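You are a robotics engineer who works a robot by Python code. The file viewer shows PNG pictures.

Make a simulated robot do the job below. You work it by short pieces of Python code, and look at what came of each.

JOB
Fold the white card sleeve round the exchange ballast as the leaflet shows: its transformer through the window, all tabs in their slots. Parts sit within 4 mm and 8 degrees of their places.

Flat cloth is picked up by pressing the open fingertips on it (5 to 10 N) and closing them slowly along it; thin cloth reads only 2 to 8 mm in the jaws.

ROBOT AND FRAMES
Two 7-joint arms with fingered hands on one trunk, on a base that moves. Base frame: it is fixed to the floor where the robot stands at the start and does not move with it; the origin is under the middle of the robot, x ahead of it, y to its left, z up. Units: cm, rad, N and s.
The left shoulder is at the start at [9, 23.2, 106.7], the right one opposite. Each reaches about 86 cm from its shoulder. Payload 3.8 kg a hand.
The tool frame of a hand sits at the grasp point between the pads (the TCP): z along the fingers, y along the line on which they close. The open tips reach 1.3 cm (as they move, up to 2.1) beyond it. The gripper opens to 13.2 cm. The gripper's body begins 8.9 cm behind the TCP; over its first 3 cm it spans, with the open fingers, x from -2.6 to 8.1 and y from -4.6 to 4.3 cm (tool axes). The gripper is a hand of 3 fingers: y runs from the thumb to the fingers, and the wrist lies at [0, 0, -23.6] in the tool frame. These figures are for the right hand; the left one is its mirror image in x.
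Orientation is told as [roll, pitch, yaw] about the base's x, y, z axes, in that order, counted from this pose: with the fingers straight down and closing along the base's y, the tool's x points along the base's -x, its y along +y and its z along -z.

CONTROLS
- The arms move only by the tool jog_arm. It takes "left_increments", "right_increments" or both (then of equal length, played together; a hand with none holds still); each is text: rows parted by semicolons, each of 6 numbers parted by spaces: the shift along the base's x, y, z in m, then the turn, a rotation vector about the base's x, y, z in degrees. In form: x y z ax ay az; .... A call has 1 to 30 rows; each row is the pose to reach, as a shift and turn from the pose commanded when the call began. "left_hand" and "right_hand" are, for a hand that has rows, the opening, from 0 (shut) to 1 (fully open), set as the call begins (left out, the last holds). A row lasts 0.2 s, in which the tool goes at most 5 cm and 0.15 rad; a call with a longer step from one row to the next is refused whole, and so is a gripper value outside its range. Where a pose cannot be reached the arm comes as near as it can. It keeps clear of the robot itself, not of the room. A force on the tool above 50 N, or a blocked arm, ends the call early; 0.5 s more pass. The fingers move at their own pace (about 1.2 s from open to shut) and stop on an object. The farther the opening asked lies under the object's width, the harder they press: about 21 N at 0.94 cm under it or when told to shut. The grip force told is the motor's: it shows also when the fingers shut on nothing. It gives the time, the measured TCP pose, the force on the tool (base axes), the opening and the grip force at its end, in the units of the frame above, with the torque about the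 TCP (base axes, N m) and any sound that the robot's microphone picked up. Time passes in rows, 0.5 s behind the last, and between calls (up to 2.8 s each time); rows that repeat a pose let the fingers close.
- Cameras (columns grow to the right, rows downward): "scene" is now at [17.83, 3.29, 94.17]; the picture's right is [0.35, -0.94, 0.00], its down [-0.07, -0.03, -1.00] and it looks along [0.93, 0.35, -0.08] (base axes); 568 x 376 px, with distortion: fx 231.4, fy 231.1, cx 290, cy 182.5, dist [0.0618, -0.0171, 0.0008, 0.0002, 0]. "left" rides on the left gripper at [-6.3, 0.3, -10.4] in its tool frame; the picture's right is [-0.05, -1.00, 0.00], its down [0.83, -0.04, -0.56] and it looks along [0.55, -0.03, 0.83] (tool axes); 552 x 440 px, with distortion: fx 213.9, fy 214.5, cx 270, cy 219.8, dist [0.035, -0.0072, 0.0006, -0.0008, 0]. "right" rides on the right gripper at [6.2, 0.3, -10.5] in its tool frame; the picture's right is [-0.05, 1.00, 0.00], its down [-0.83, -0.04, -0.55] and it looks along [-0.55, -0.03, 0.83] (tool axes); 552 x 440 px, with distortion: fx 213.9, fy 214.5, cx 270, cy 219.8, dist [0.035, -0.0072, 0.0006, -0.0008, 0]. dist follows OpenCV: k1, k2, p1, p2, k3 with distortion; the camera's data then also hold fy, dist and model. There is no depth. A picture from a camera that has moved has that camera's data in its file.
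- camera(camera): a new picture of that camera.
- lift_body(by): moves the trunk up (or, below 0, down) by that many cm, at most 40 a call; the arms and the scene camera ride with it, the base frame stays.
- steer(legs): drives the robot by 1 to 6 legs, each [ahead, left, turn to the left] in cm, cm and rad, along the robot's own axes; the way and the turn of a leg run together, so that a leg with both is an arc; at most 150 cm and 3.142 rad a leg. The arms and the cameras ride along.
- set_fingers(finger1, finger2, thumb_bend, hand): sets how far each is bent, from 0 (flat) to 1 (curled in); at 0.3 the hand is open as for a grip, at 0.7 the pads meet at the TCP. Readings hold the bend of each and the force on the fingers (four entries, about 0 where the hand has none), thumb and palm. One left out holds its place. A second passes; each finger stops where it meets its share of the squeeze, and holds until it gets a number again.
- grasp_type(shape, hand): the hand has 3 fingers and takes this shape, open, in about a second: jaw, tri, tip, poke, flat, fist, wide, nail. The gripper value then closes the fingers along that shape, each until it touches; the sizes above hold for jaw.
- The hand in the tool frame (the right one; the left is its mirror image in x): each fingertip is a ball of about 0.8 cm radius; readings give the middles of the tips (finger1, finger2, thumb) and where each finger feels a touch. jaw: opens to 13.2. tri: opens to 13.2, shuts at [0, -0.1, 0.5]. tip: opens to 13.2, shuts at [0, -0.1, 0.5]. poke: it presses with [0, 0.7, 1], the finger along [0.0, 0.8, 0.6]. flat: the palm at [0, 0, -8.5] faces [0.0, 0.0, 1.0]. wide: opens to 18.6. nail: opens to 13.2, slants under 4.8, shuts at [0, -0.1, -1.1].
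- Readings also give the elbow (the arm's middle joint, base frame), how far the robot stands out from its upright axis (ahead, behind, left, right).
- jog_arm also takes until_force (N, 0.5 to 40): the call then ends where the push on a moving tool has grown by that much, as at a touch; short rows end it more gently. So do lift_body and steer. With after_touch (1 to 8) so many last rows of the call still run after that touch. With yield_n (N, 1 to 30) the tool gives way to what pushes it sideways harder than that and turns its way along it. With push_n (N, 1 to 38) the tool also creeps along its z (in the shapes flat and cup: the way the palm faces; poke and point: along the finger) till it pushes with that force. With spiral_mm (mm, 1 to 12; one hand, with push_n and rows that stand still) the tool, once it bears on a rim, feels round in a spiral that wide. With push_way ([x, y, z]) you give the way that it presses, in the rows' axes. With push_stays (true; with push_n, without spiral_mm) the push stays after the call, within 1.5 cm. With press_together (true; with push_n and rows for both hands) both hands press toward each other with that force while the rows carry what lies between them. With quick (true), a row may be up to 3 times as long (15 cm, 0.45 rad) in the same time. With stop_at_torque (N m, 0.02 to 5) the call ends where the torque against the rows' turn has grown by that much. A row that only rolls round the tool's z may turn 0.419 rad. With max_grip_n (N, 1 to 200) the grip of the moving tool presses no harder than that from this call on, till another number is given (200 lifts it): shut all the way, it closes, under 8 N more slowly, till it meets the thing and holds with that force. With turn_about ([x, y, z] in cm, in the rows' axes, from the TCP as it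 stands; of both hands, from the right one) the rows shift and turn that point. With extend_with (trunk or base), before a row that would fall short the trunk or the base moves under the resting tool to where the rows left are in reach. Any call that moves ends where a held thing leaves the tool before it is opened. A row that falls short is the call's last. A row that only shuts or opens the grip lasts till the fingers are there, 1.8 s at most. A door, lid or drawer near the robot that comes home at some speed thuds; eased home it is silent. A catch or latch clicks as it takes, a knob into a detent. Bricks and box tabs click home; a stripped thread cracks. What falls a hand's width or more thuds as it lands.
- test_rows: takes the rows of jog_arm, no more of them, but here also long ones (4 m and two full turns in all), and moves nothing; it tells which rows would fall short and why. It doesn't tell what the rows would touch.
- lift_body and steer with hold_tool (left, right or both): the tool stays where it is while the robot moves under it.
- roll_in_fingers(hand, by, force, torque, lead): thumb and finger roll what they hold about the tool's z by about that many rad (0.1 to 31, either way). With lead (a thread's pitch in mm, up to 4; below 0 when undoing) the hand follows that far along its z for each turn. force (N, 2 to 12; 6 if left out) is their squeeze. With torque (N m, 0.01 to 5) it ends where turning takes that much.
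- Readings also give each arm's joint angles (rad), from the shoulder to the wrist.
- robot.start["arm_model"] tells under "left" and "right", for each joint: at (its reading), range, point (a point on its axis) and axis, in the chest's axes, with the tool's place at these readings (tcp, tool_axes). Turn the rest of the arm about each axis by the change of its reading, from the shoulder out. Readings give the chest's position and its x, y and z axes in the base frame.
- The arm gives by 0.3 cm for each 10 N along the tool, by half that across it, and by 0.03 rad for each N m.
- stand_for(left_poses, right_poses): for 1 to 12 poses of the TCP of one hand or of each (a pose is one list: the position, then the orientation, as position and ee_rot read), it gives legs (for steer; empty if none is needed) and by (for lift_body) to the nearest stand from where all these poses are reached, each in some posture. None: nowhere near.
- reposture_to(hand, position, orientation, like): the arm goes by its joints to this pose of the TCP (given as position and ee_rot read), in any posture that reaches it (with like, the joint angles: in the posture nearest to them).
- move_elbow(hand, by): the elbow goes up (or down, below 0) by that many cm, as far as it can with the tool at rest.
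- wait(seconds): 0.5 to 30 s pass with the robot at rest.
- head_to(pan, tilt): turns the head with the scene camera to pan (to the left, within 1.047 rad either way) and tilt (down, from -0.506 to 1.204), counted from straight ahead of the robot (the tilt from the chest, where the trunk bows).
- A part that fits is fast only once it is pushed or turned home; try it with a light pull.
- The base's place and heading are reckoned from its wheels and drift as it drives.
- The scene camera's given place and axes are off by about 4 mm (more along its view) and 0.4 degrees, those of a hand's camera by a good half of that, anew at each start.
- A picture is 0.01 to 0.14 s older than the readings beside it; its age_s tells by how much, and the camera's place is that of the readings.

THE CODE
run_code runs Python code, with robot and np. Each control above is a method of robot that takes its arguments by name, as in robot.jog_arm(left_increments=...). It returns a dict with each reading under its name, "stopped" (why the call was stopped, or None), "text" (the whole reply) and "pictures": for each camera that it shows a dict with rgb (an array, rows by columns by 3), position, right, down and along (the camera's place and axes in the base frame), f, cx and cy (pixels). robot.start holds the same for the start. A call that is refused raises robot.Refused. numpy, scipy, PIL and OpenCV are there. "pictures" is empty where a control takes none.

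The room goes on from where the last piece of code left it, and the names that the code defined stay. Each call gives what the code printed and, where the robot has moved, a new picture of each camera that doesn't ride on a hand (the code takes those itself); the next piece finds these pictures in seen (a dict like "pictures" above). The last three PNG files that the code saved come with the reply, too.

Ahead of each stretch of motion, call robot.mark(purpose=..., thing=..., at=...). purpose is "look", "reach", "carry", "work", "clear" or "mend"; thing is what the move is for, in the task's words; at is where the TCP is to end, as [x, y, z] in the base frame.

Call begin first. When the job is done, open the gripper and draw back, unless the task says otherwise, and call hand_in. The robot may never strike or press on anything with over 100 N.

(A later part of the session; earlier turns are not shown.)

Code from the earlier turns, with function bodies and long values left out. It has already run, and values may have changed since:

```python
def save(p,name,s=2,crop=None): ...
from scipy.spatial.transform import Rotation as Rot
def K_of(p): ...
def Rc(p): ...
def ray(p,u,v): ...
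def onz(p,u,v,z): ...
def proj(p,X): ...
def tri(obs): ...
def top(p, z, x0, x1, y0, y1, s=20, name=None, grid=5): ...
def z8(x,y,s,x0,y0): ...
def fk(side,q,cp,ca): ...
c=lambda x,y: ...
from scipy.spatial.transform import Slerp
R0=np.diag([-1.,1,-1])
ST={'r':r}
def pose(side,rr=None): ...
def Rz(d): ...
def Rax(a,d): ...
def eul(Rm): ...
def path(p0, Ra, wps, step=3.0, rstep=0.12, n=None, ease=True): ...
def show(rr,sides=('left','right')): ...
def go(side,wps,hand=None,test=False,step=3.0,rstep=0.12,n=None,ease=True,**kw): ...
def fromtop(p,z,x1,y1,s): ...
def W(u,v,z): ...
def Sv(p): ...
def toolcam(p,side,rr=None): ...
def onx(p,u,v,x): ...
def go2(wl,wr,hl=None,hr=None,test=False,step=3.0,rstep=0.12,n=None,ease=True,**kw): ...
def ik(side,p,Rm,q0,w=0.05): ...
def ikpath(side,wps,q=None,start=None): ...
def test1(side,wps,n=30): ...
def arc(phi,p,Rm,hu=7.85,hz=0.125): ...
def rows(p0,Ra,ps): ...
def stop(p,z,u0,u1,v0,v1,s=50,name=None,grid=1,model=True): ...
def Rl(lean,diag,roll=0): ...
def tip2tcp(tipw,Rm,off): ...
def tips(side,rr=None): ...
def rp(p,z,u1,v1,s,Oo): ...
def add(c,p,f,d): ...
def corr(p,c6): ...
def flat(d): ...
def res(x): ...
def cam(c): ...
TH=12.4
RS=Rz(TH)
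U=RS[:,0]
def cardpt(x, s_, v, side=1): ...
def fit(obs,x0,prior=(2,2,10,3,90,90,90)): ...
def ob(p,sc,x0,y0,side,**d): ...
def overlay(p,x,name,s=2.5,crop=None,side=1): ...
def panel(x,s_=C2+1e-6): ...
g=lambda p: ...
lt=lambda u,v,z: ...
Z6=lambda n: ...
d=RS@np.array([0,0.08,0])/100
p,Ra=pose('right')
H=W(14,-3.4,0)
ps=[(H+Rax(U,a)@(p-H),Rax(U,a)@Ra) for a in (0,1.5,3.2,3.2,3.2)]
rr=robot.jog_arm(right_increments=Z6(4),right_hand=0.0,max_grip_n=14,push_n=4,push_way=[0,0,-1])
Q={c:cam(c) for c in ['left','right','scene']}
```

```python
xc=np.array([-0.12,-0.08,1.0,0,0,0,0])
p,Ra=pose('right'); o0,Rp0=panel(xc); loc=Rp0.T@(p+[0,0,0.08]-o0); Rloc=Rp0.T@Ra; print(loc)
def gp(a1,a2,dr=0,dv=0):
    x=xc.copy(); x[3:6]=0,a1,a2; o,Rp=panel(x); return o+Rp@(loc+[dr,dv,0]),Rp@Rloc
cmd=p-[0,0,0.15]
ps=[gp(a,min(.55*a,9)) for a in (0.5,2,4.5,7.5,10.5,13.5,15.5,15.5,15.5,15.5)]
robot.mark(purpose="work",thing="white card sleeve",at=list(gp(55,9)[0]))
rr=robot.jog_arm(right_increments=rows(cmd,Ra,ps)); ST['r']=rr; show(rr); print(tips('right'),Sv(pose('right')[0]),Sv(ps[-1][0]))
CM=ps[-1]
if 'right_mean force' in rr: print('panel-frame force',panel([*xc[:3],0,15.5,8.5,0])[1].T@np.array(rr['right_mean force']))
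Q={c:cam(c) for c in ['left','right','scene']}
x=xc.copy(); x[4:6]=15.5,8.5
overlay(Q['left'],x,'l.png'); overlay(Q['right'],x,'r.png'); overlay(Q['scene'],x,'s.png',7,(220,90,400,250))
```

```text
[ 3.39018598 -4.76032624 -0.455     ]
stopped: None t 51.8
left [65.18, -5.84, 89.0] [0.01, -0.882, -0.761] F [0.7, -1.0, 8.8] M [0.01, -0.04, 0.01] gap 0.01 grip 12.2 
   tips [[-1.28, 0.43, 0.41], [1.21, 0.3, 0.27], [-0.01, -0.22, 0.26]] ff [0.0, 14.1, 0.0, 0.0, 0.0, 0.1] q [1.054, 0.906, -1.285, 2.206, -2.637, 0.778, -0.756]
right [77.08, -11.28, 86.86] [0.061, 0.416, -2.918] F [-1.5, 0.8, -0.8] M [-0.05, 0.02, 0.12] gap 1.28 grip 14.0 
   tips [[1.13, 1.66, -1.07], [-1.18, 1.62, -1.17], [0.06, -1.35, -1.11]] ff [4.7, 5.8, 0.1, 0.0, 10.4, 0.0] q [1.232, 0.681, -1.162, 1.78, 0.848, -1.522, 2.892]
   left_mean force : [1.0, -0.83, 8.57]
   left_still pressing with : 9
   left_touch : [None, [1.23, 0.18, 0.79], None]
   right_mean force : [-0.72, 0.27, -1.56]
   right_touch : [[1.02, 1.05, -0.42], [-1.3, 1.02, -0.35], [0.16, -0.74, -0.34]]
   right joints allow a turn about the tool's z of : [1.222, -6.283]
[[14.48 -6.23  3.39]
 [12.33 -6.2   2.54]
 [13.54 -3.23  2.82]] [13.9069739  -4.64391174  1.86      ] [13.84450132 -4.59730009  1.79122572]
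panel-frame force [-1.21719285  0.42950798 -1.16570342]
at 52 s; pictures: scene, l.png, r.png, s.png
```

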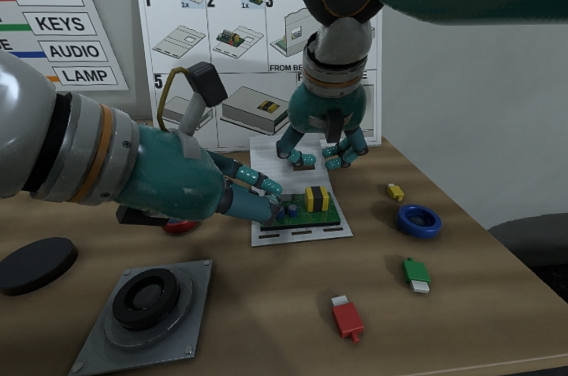

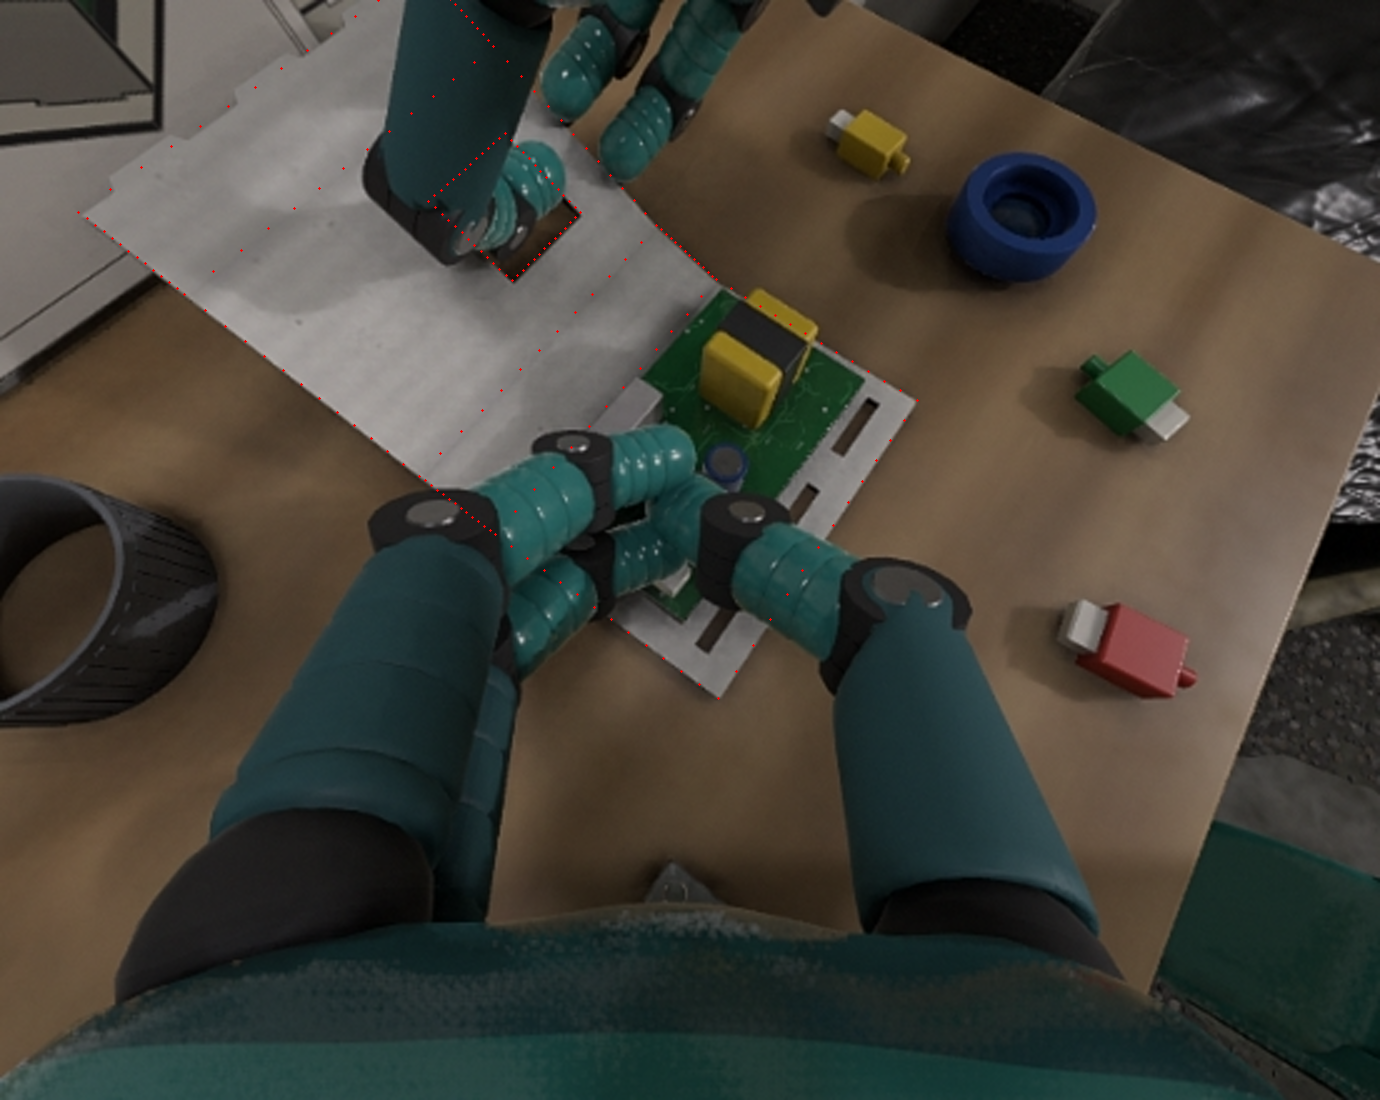

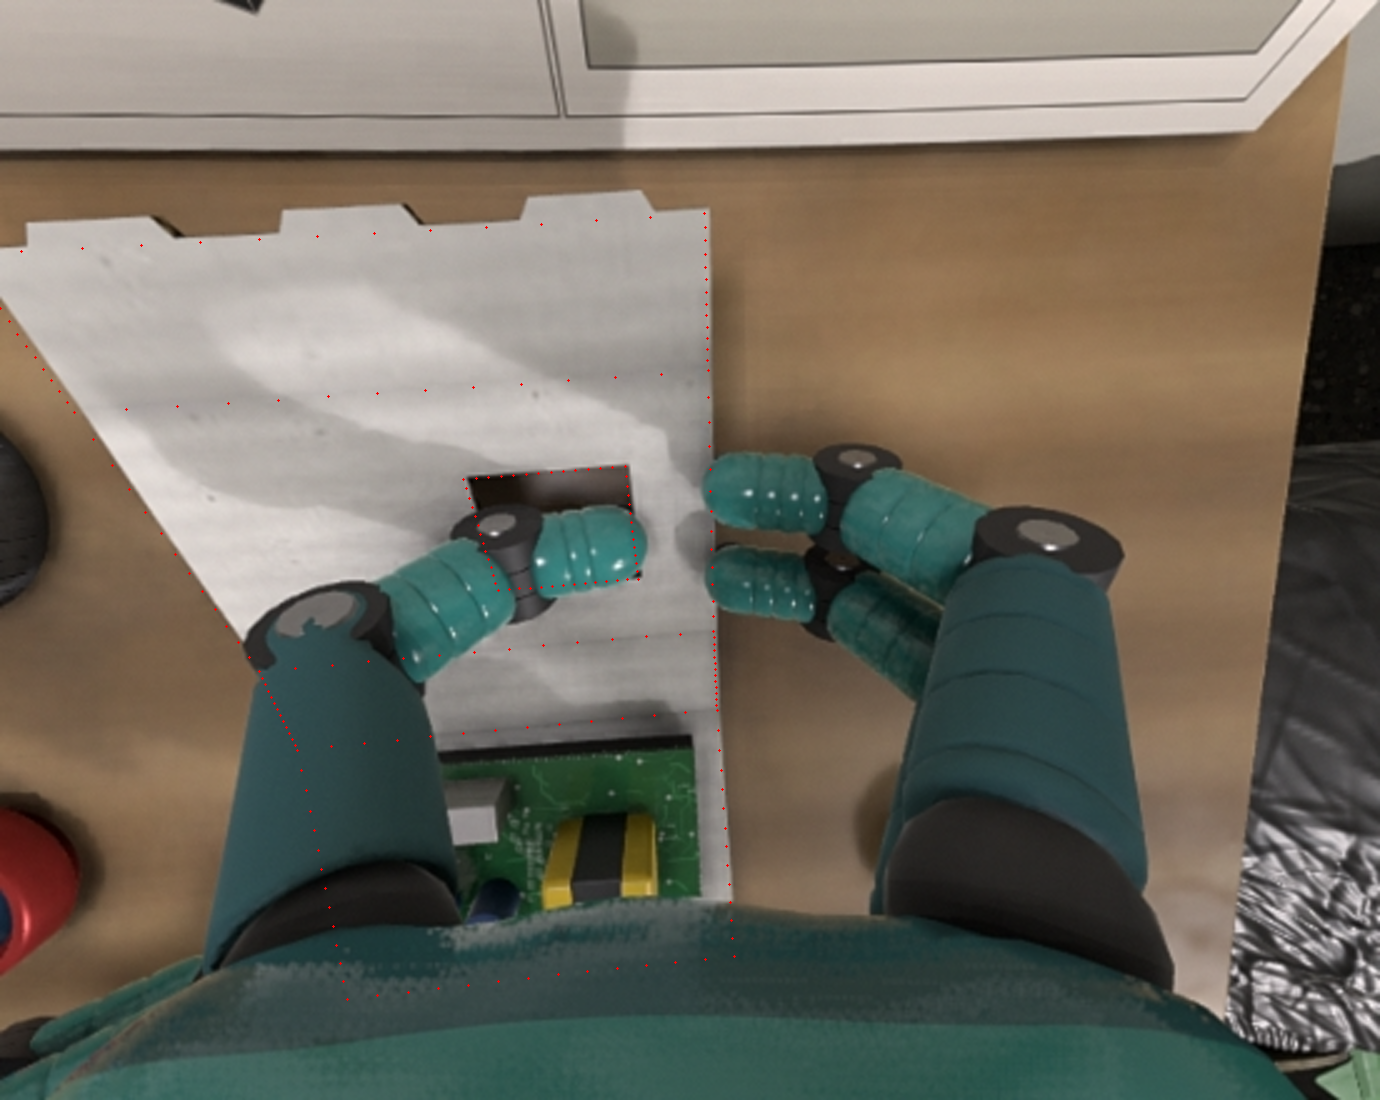

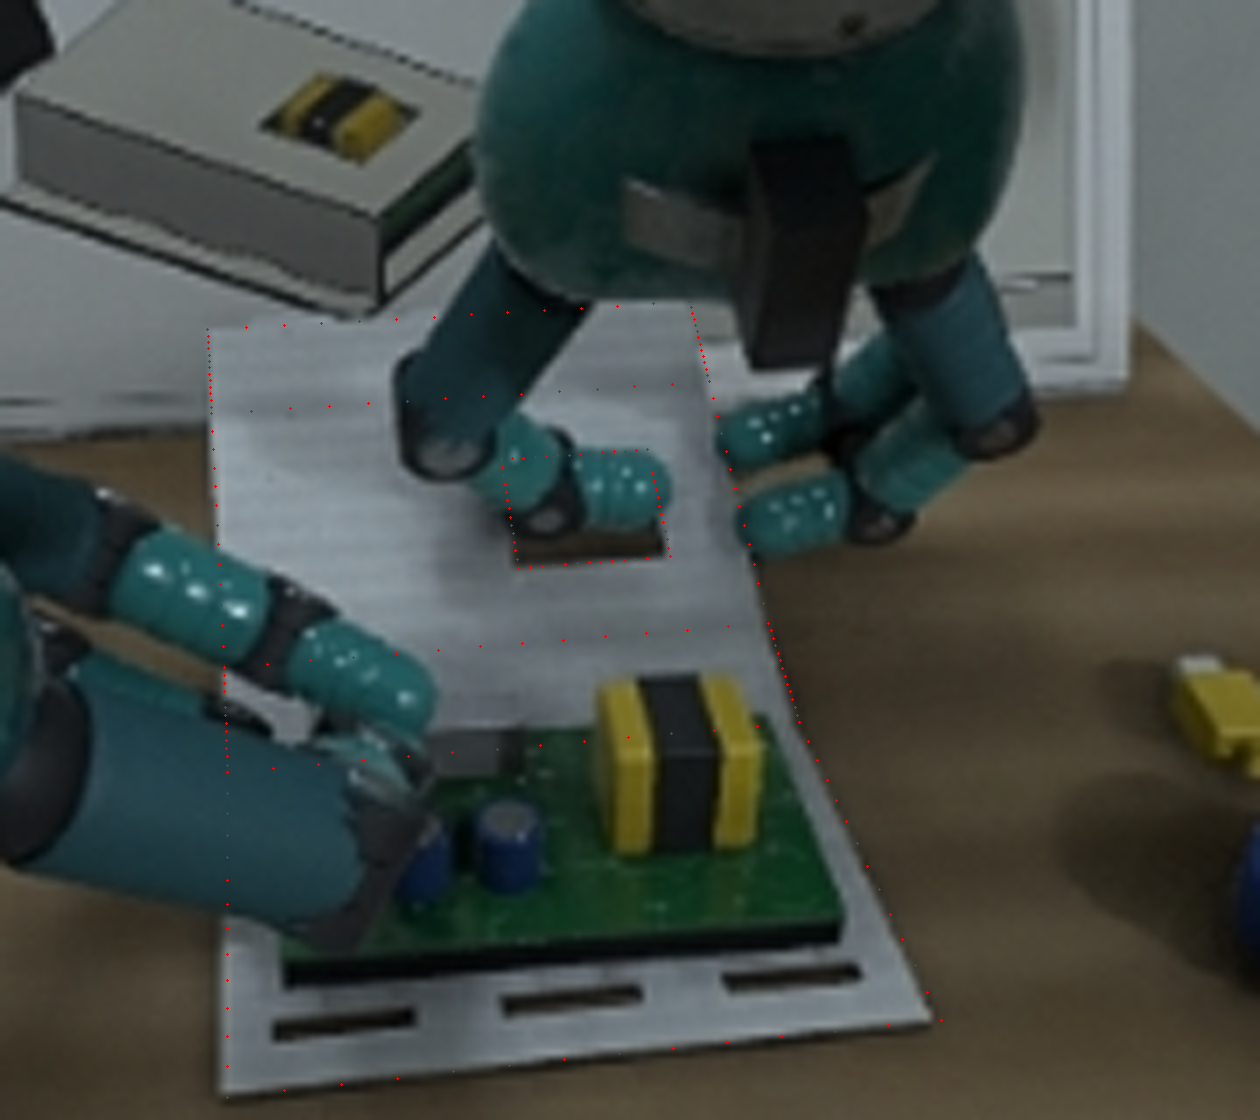

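```python
ps=[gp(a,b,-0.04) for a,b in ((17,9),(20,9.5),(24,10),(28,10),(32,10),(35,10),(36,10),(36,10),(36,10))]
rr=robot.jog_arm(right_increments=rows(*CM,ps)); ST['r']=rr; show(rr); print(tips('right'),Sv(pose('right')[0]),Sv(ps[-1][0]))
CM=ps[-1]
x=xc.copy(); x[4:6]=36,10
if 'right_mean force' in rr: print('panel-frame force',panel(x)[1].T@np.array(rr['right_mean force']))
Q={c:cam(c) for c in ['left','right','scene']}
overlay(Q['left'],x,'l.png'); overlay(Q['right'],x,'r.png'); overlay(Q['scene'],x,'s.png',7,(220,90,400,250))
```

```text
stopped: None t 53.7
left [65.18, -5.84, 88.99] [0.009, -0.879, -0.761] F [0.5, -0.2, 8.6] M [0.03, -0.03, -0.01] gap 0.01 grip 11.7 
   tips [[-1.28, 0.43, 0.41], [1.21, 0.3, 0.27], [-0.01, -0.22, 0.26]] ff [0.0, 14.0, 0.0, 0.0, 0.0, 0.0] q [1.056, 0.908, -1.285, 2.206, -2.637, 0.78, -0.756]
right [75.97, -11.54, 88.8] [0.057, 0.799, -2.92] F [0.2, 0.9, -2.2] M [-0.02, 0.0, 0.04] gap 1.18 grip 14.0 
   tips [[1.13, 1.66, -1.07], [-1.13, 1.6, -0.99], [0.06, -1.35, -1.11]] ff [5.1, 5.5, 0.0, 0.0, 11.1, 0.1] q [0.972, 0.644, -1.065, 2.046, 0.253, -1.639, 2.937]
   left_mean force : [0.8, -0.45, 8.7]
   left_still pressing with : 9
   left_touch : [None, [1.17, 0.17, 0.69], None]
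   right_mean force : [-0.75, -0.3, -2.59]
   right_touch : [[1.19, 1.1, -0.26], [-1.17, 1.1, -0.35], [0.1, -0.71, -0.4]]
   right joints allow a turn about the tool's z of : [1.047, -6.283]
[[12.73 -6.26  5.42]
 [11.21 -6.21  3.74]
 [12.06 -3.25  4.56]] [12.76703648 -4.65949032  3.8       ] [12.80000464 -4.61553185  3.78587345]
panel-frame force [-2.41819595 -0.11802184 -1.22433623]
at 54 s; pictures: scene, l.png, r.png, s.png
```

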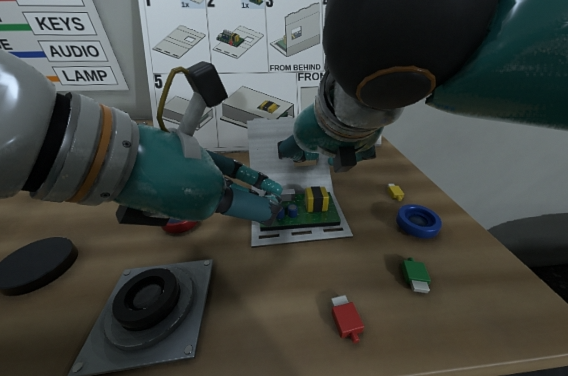

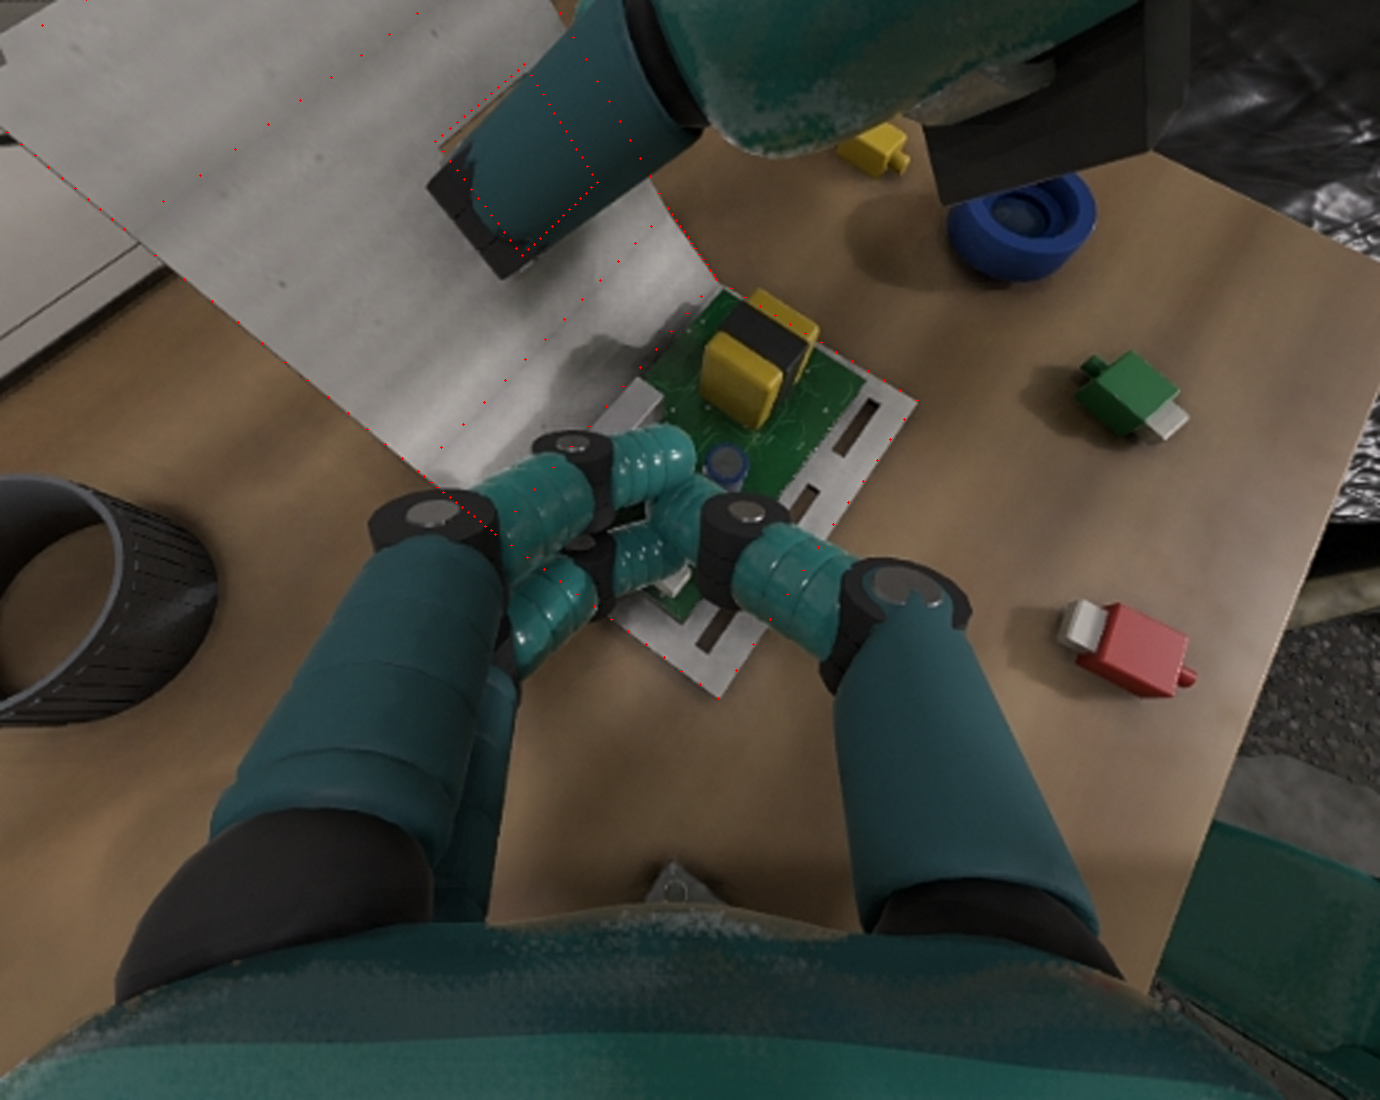

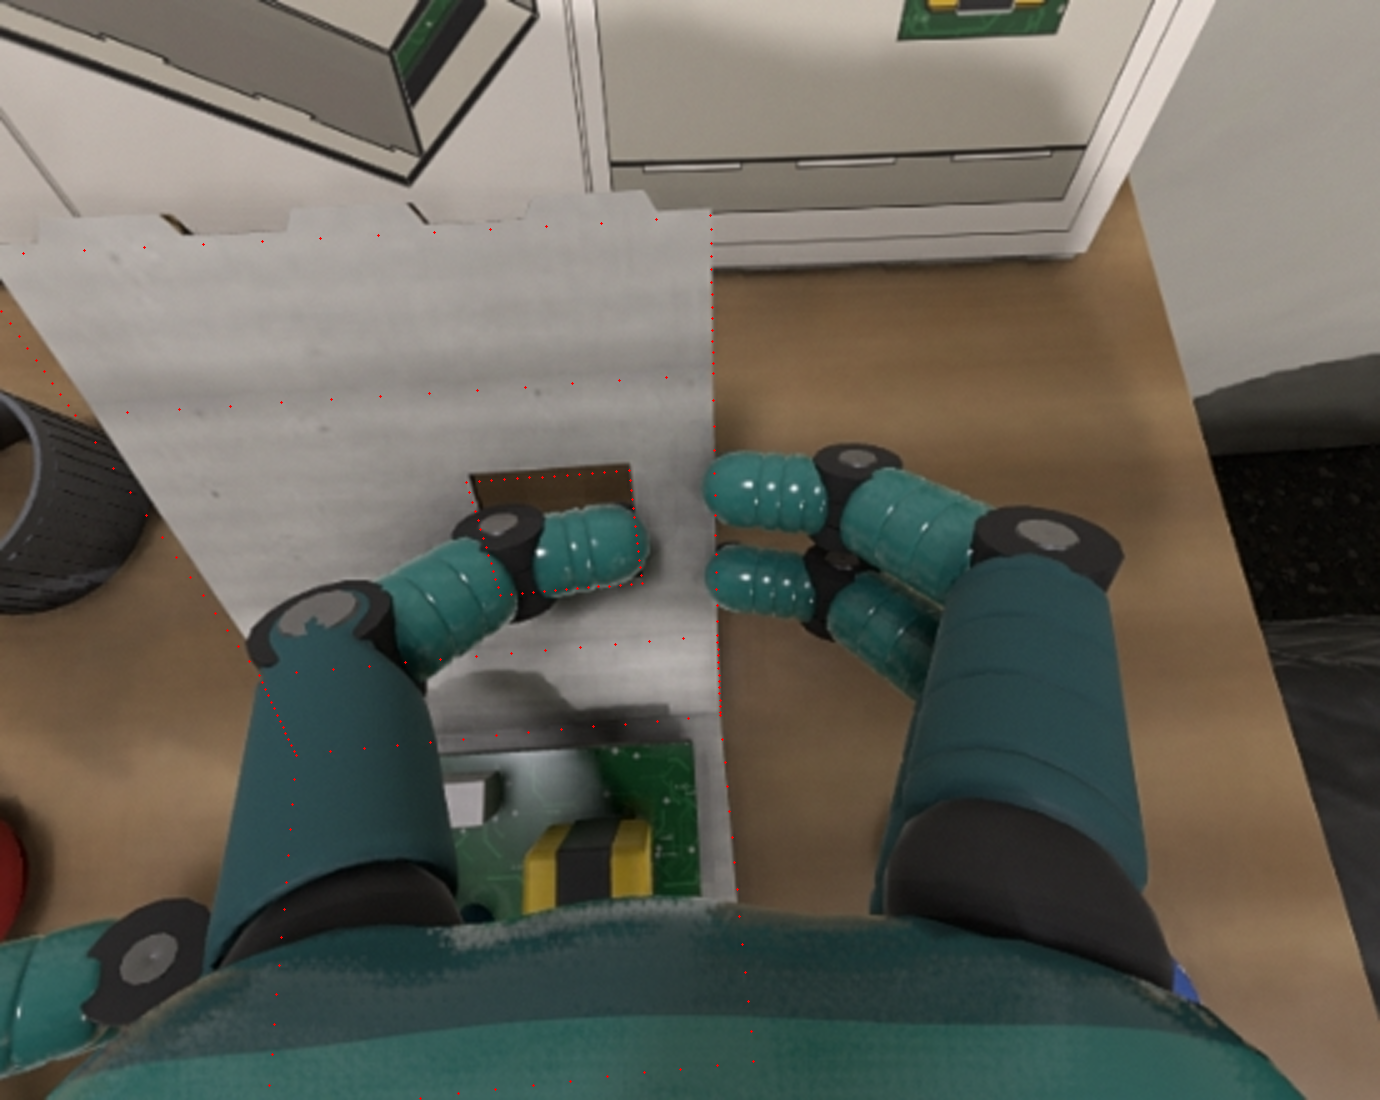

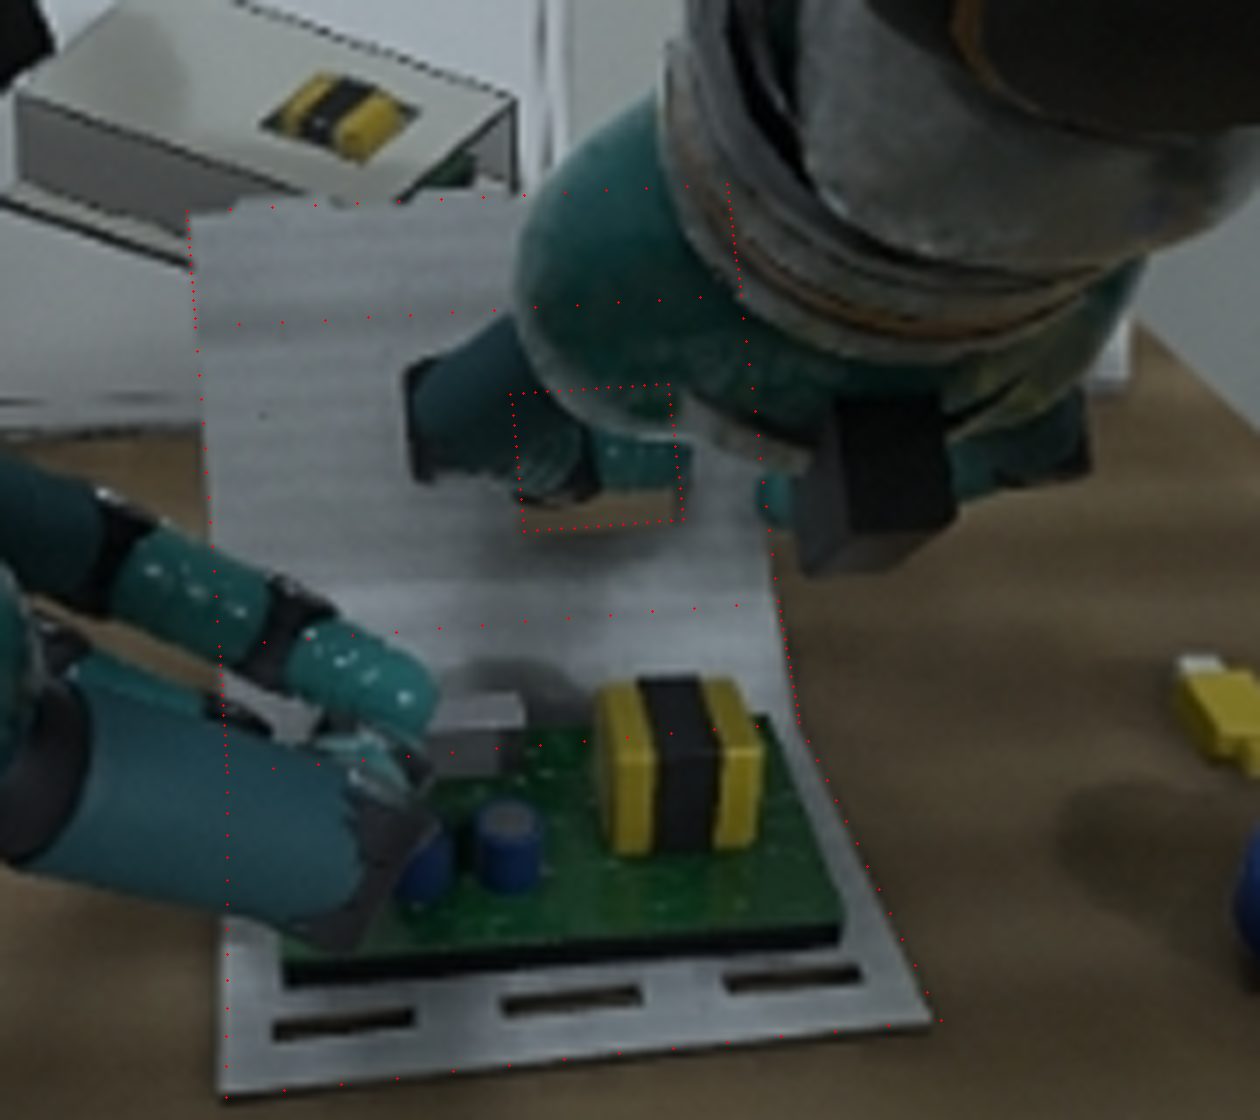

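```python
ps=[gp(a,10,dr) for a,dr in ((37.5,-.06),(41,-.08),(45,-.1),(49,-.11),(52.5,-.12),(55,-.13),(55,-.13),(55,-.13))]
print(robot.test_rows(right_increments=rows(*CM,ps))['text'])
rr=robot.jog_arm(right_increments=rows(*CM,ps)); ST['r']=rr; show(rr); print(tips('right'),Sv(pose('right')[0]),Sv(ps[-1][0]))
CM=ps[-1]
x=xc.copy(); x[4:6]=55,10
if 'right_mean force' in rr: print('panel-frame force',panel(x)[1].T@np.array(rr['right_mean force']))
Q={c:cam(c) for c in ['left','right','scene']}
overlay(Q['left'],x,'l.png'); overlay(Q['right'],x,'r.png'); overlay(Q['scene'],x,'s.png',7,(220,90,400,250))
```

```text
every row is in reach
right fingertips at the last pose, as now bent (base frame): [[74.4, -13.5, 91.8], [73.5, -13.7, 89.5], [73.3, -10.8, 90.6]]
stopped: None t 55.4
left [65.17, -5.86, 88.99] [0.009, -0.879, -0.761] F [0.4, -0.1, 9.4] M [0.04, 0.0, -0.01] gap 0.01 grip 12.1 
   tips [[-1.28, 0.43, 0.41], [1.21, 0.3, 0.27], [-0.01, -0.22, 0.26]] ff [0.0, 14.8, 0.0, 0.0, 0.0, 0.0] q [1.054, 0.906, -1.285, 2.206, -2.637, 0.778, -0.756]
right [74.49, -11.87, 90.16] [0.049, 1.126, -2.926] F [-0.2, 0.5, -2.8] M [-0.03, 0.0, 0.03] gap 1.15 grip 13.9 
   tips [[1.13, 1.66, -1.07], [-1.13, 1.6, -0.99], [0.06, -1.35, -1.11]] ff [5.2, 6.1, 0.1, 0.0, 10.7, 0.1] q [0.74, 0.583, -1.072, 2.136, -0.298, -1.602, 2.901]
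   left_mean force : [0.16, -0.77, 9.28]
   left_still pressing with : 9
   left_touch : [None, [1.19, 0.23, 0.71], None]
   right_mean force : [0.07, -0.29, -1.94]
   right_touch : [[1.26, 1.09, -0.25], [-1.2, 1.11, -0.28], [0.11, -0.68, -0.29]]
   right joints allow a turn about the tool's z of : [0.873, -6.283]
[[10.7  -6.27  6.67]
 [ 9.8  -6.21  4.6 ]
 [10.34 -3.26  5.66]] [11.25069885 -4.66398388  5.16      ] [11.30019316 -4.64171116  5.07915205]
panel-frame force [-1.75786207 -0.29832736 -0.8206837 ]
at 55 s; pictures: scene, l.png, r.png, s.png
```

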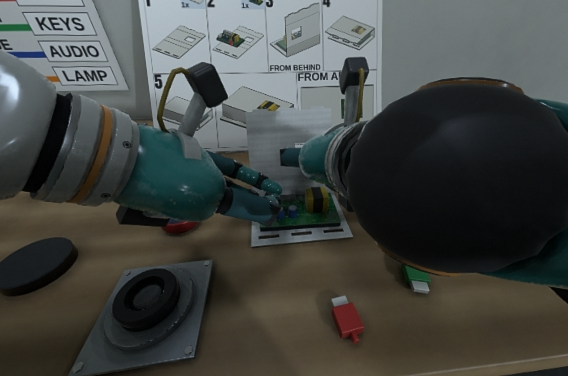

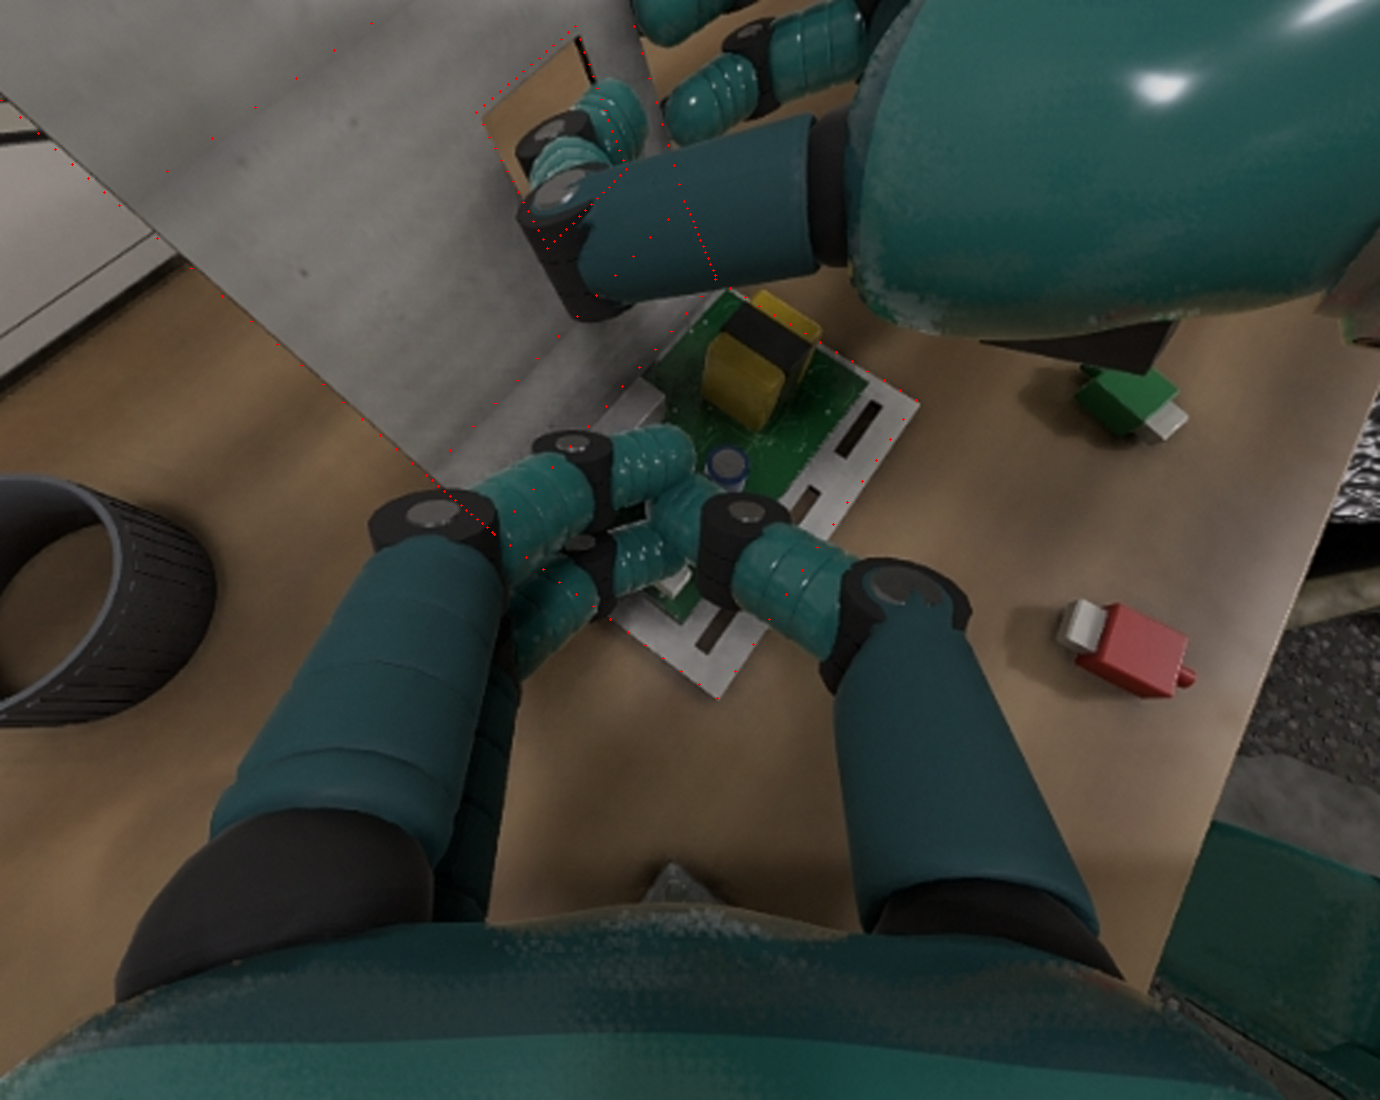

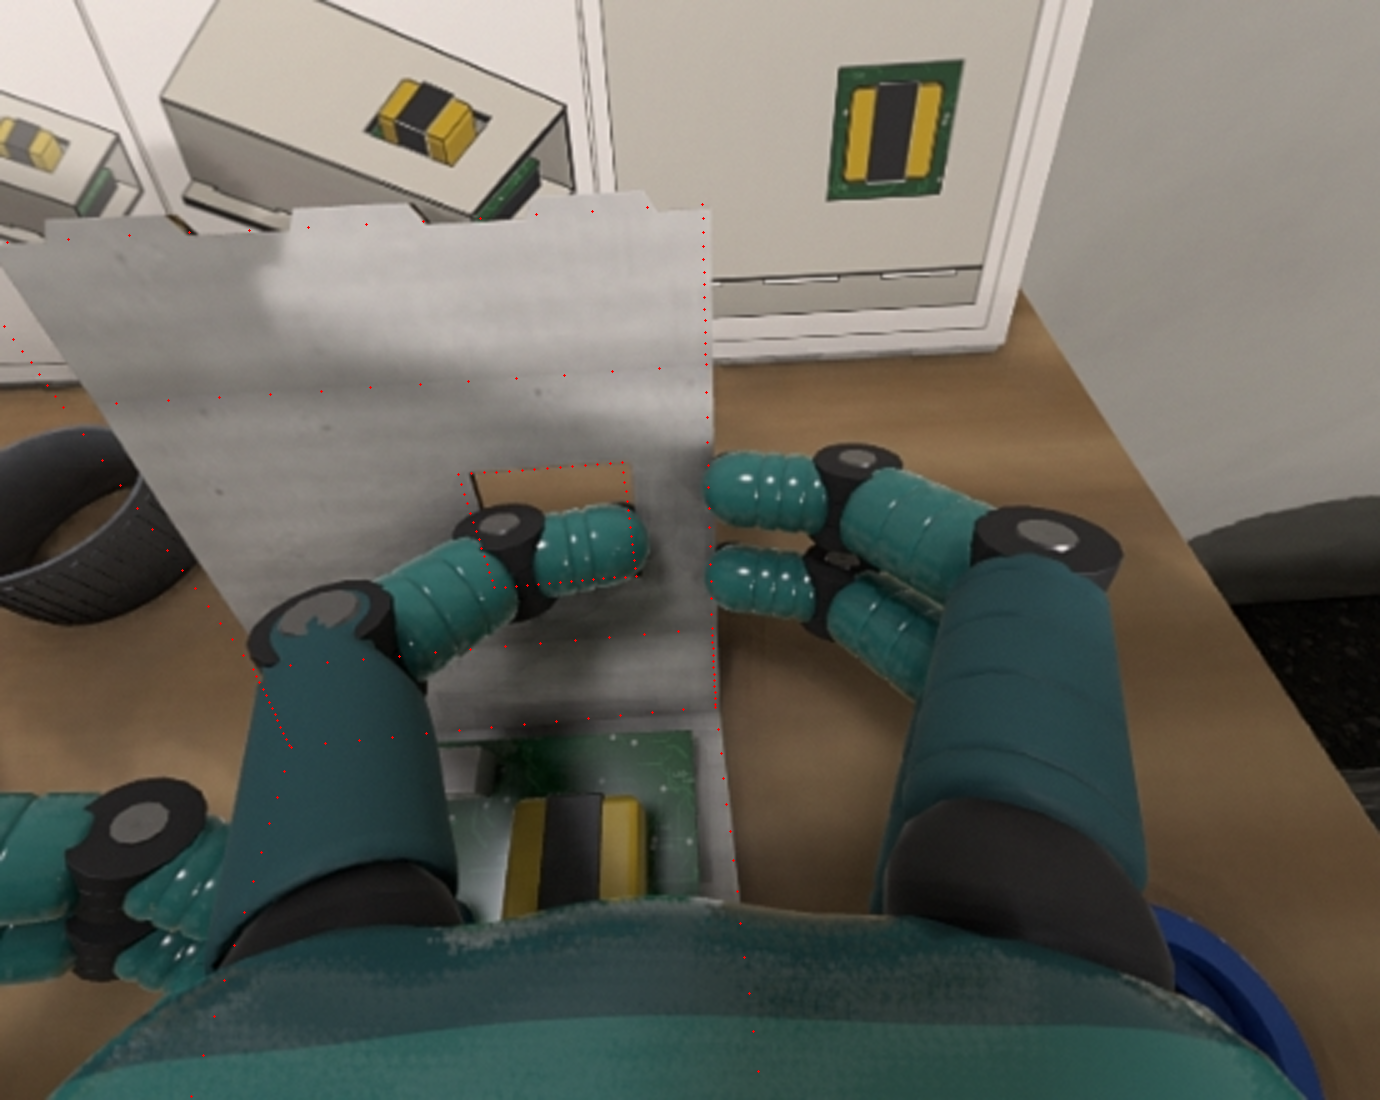

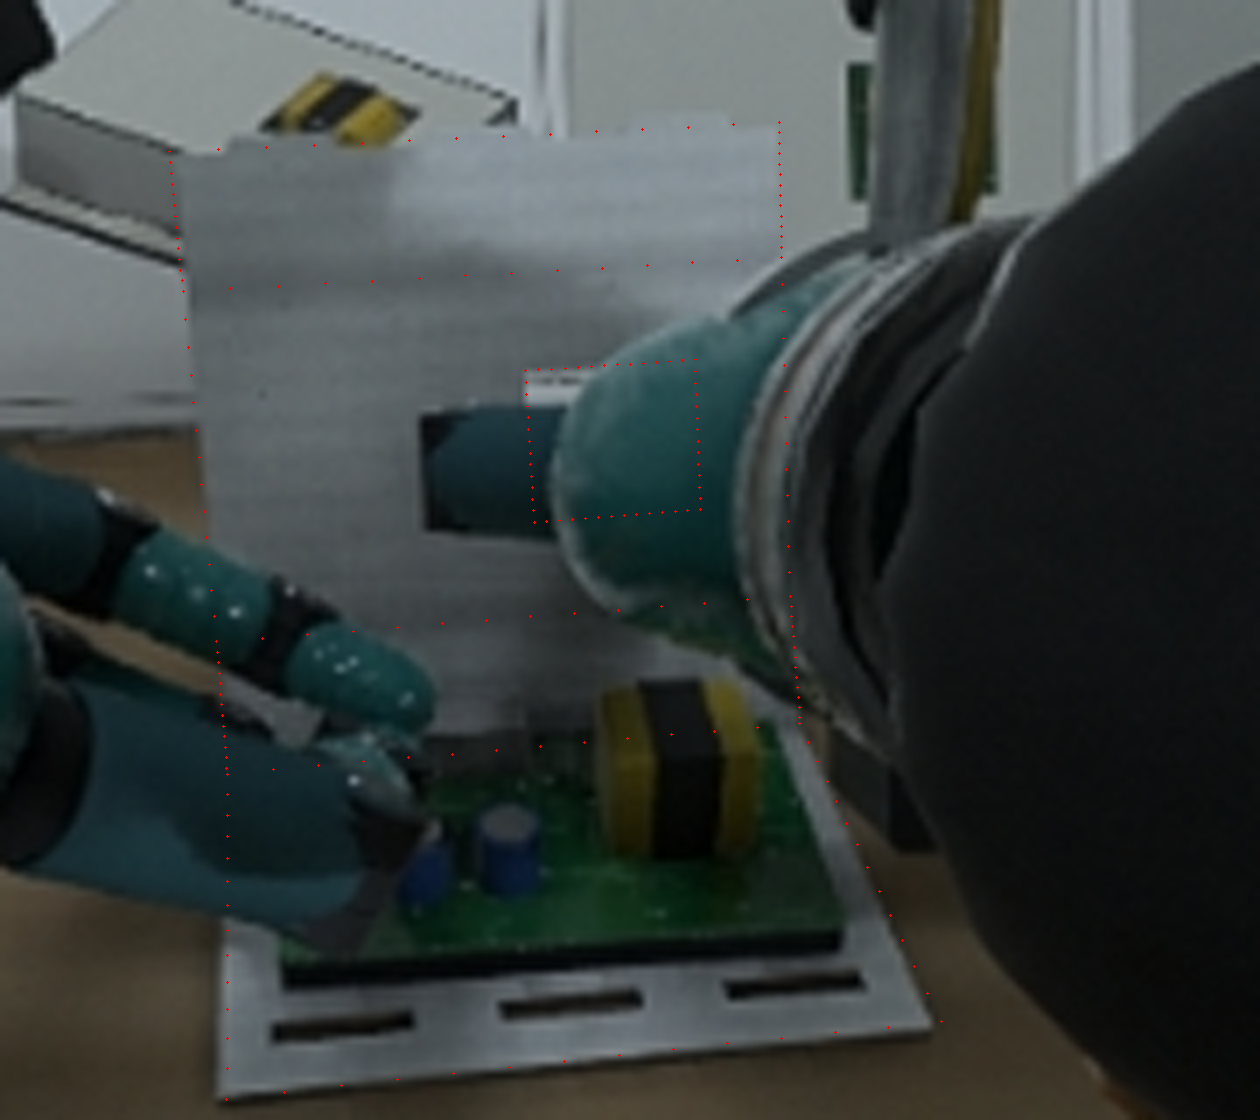

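```python
def Rr(lean,diag=0,roll=0): return Rz(TH+diag)@Rax([1,0,0],lean)@Rz(-90+roll)@R0
RP=Rr(58,1)
p,Ra=pose('right'); print(np.degrees(Rot.from_matrix(RP@Ra.T).magnitude()))
sl=Slerp([0,1],Rot.from_matrix([Ra,RP])); Rm=lambda t: sl(t).as_matrix()
def hand_pts(p,Rm_,gap):
    y=gap/2+.8
    d={'f1':(1.2,y,.5),'f2':(-1.2,y,.5),'th':(0,-y,.4),'fPIP1':(1.2,y*.55+3.4,-4.6),'fPIP2':(-1.2,y*.55+3.4,-4.6),'thPIP':(0,-y*.55-3.6,-4.5),'cam':(7,0,-10.5),'box':(-4.5,0,-10.5),'wrist':(0,0,-23.6)}
    return {k:Sv(p+Rm_@np.array(v)).round(1).tolist() for k,v in d.items()}
wr=[(p-Ra[:,2]*1.0+[0,0,.3],Ra),(W(10.6,-9,7.5),Rm(.15)),(W(11,-12,8.5),Rm(.45))]
for w in wr: print(hand_pts(*w,3))
test1('right',wr+[(W(11.5,-11,7),Rm(.8)),(W(11,-8.5,5.5),RP),(W(11,-4.5,5.5),RP),(W(5,-4.5,8),RP),(W(-1.5,-4.3,5),RP)]);
print(ikpath('right',wr+[(W(11.5,-11,7),Rm(.8)),(W(11,-8.5,5.5),RP)])[-1])
```

```text
93.69451653240435
{'f1': [11.2, -6.9, 6.8], 'f2': [10.2, -6.9, 4.6], 'th': [10.8, -2.3, 5.7], 'fPIP1': [6.5, -9.0, 9.0], 'fPIP2': [5.5, -9.0, 6.9], 'thPIP': [6.5, 0.5, 7.7], 'cam': [3.9, -4.1, 16.7], 'box': [-1.1, -4.1, 6.3], 'wrist': [-10.9, -3.4, 16.0]}
{'f1': [12.0, -11.0, 8.4], 'f2': [11.0, -11.3, 6.3], 'th': [10.5, -6.7, 7.3], 'fPIP1': [8.0, -14.2, 10.8], 'fPIP2': [7.0, -14.5, 8.6], 'thPIP': [5.7, -5.0, 9.4], 'cam': [4.4, -9.9, 18.4], 'box': [-0.6, -11.2, 8.1], 'wrist': [-10.2, -12.9, 18.0]}
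{'f1': [13.2, -13.1, 9.4], 'f2': [12.4, -13.9, 7.3], 'th': [9.8, -10.0, 8.2], 'fPIP1': [11.2, -17.7, 11.9], 'fPIP2': [10.4, -18.5, 9.8], 'thPIP': [4.8, -10.7, 10.5], 'cam': [6.2, -15.4, 19.7], 'box': [2.2, -19.2, 9.6], 'wrist': [-5.2, -24.9, 19.8]}
every row is in reach
(array([ 1.56460432,  1.08823496, -1.96789773,  1.48885094,  0.06417166,
        0.78537954,  2.69681122]), np.float64(5.1155743513019795e-05))
at 55 s; pictures: scene
```

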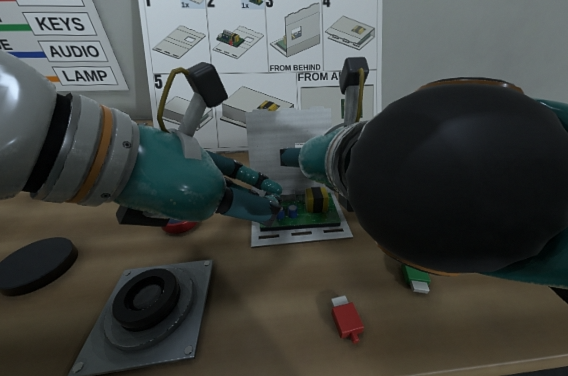

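```python
robot.mark(purpose="clear",thing="white card sleeve",at=list(wr[-1][0]))
ps=[(p,Ra),(p,Ra)]+path(p,Ra,wr,step=1.8,rstep=0.11)
rr=robot.jog_arm(right_increments=rows(p,Ra,ps),right_hand=0.22,max_grip_n=14); ST['r']=rr; show(rr); print(tips('right'),Sv(pose('right')[0]))
Q={c:cam(c) for c in ['left','right','scene']}
x=xc.copy(); x[4:6]=42,0
overlay(Q['left'],x,'l.png'); overlay(Q['right'],x,'r.png'); overlay(Q['scene'],x,'s.png',7,(220,90,400,250))
```

```text
stopped: None t 59.0
left [65.15, -5.85, 88.98] [0.009, -0.879, -0.761] F [1.5, 0.2, 8.8] M [0.01, 0.0, 0.04] gap 0.01 grip 12.0 
   tips [[-1.28, 0.43, 0.41], [1.21, 0.3, 0.27], [-0.01, -0.22, 0.26]] ff [0.0, 14.7, 0.0, 0.0, 0.0, 0.0] q [1.056, 0.908, -1.283, 2.208, -2.637, 0.78, -0.756]
right [75.79, -19.18, 93.54] [0.074, 1.077, -2.17] F [0.2, 0.0, -0.5] M [-0.01, 0.0, 0.01] gap 2.85 grip 0.2 
   tips [[1.13, 2.34, -1.05], [-1.16, 2.26, -0.9], [-0.01, -2.34, -1.24]] ff [0.0, 0.1, 0.0, 0.0, 0.0, 0.0] q [0.618, 1.264, -0.813, 2.197, 0.497, -0.492, 2.311]
   left_still pressing with : 9
   left_touch : [None, [1.18, 0.15, 0.67], None]
   right joints allow a turn about the tool's z of : [2.094, -6.283]
[[ 12.1  -14.09  10.11]
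 [ 11.37 -14.69   8.02]
 [  8.6  -10.96   9.04]] [ 10.95065757 -12.08261416   8.54      ]
at 59 s; pictures: scene, l.png, r.png, s.png
```

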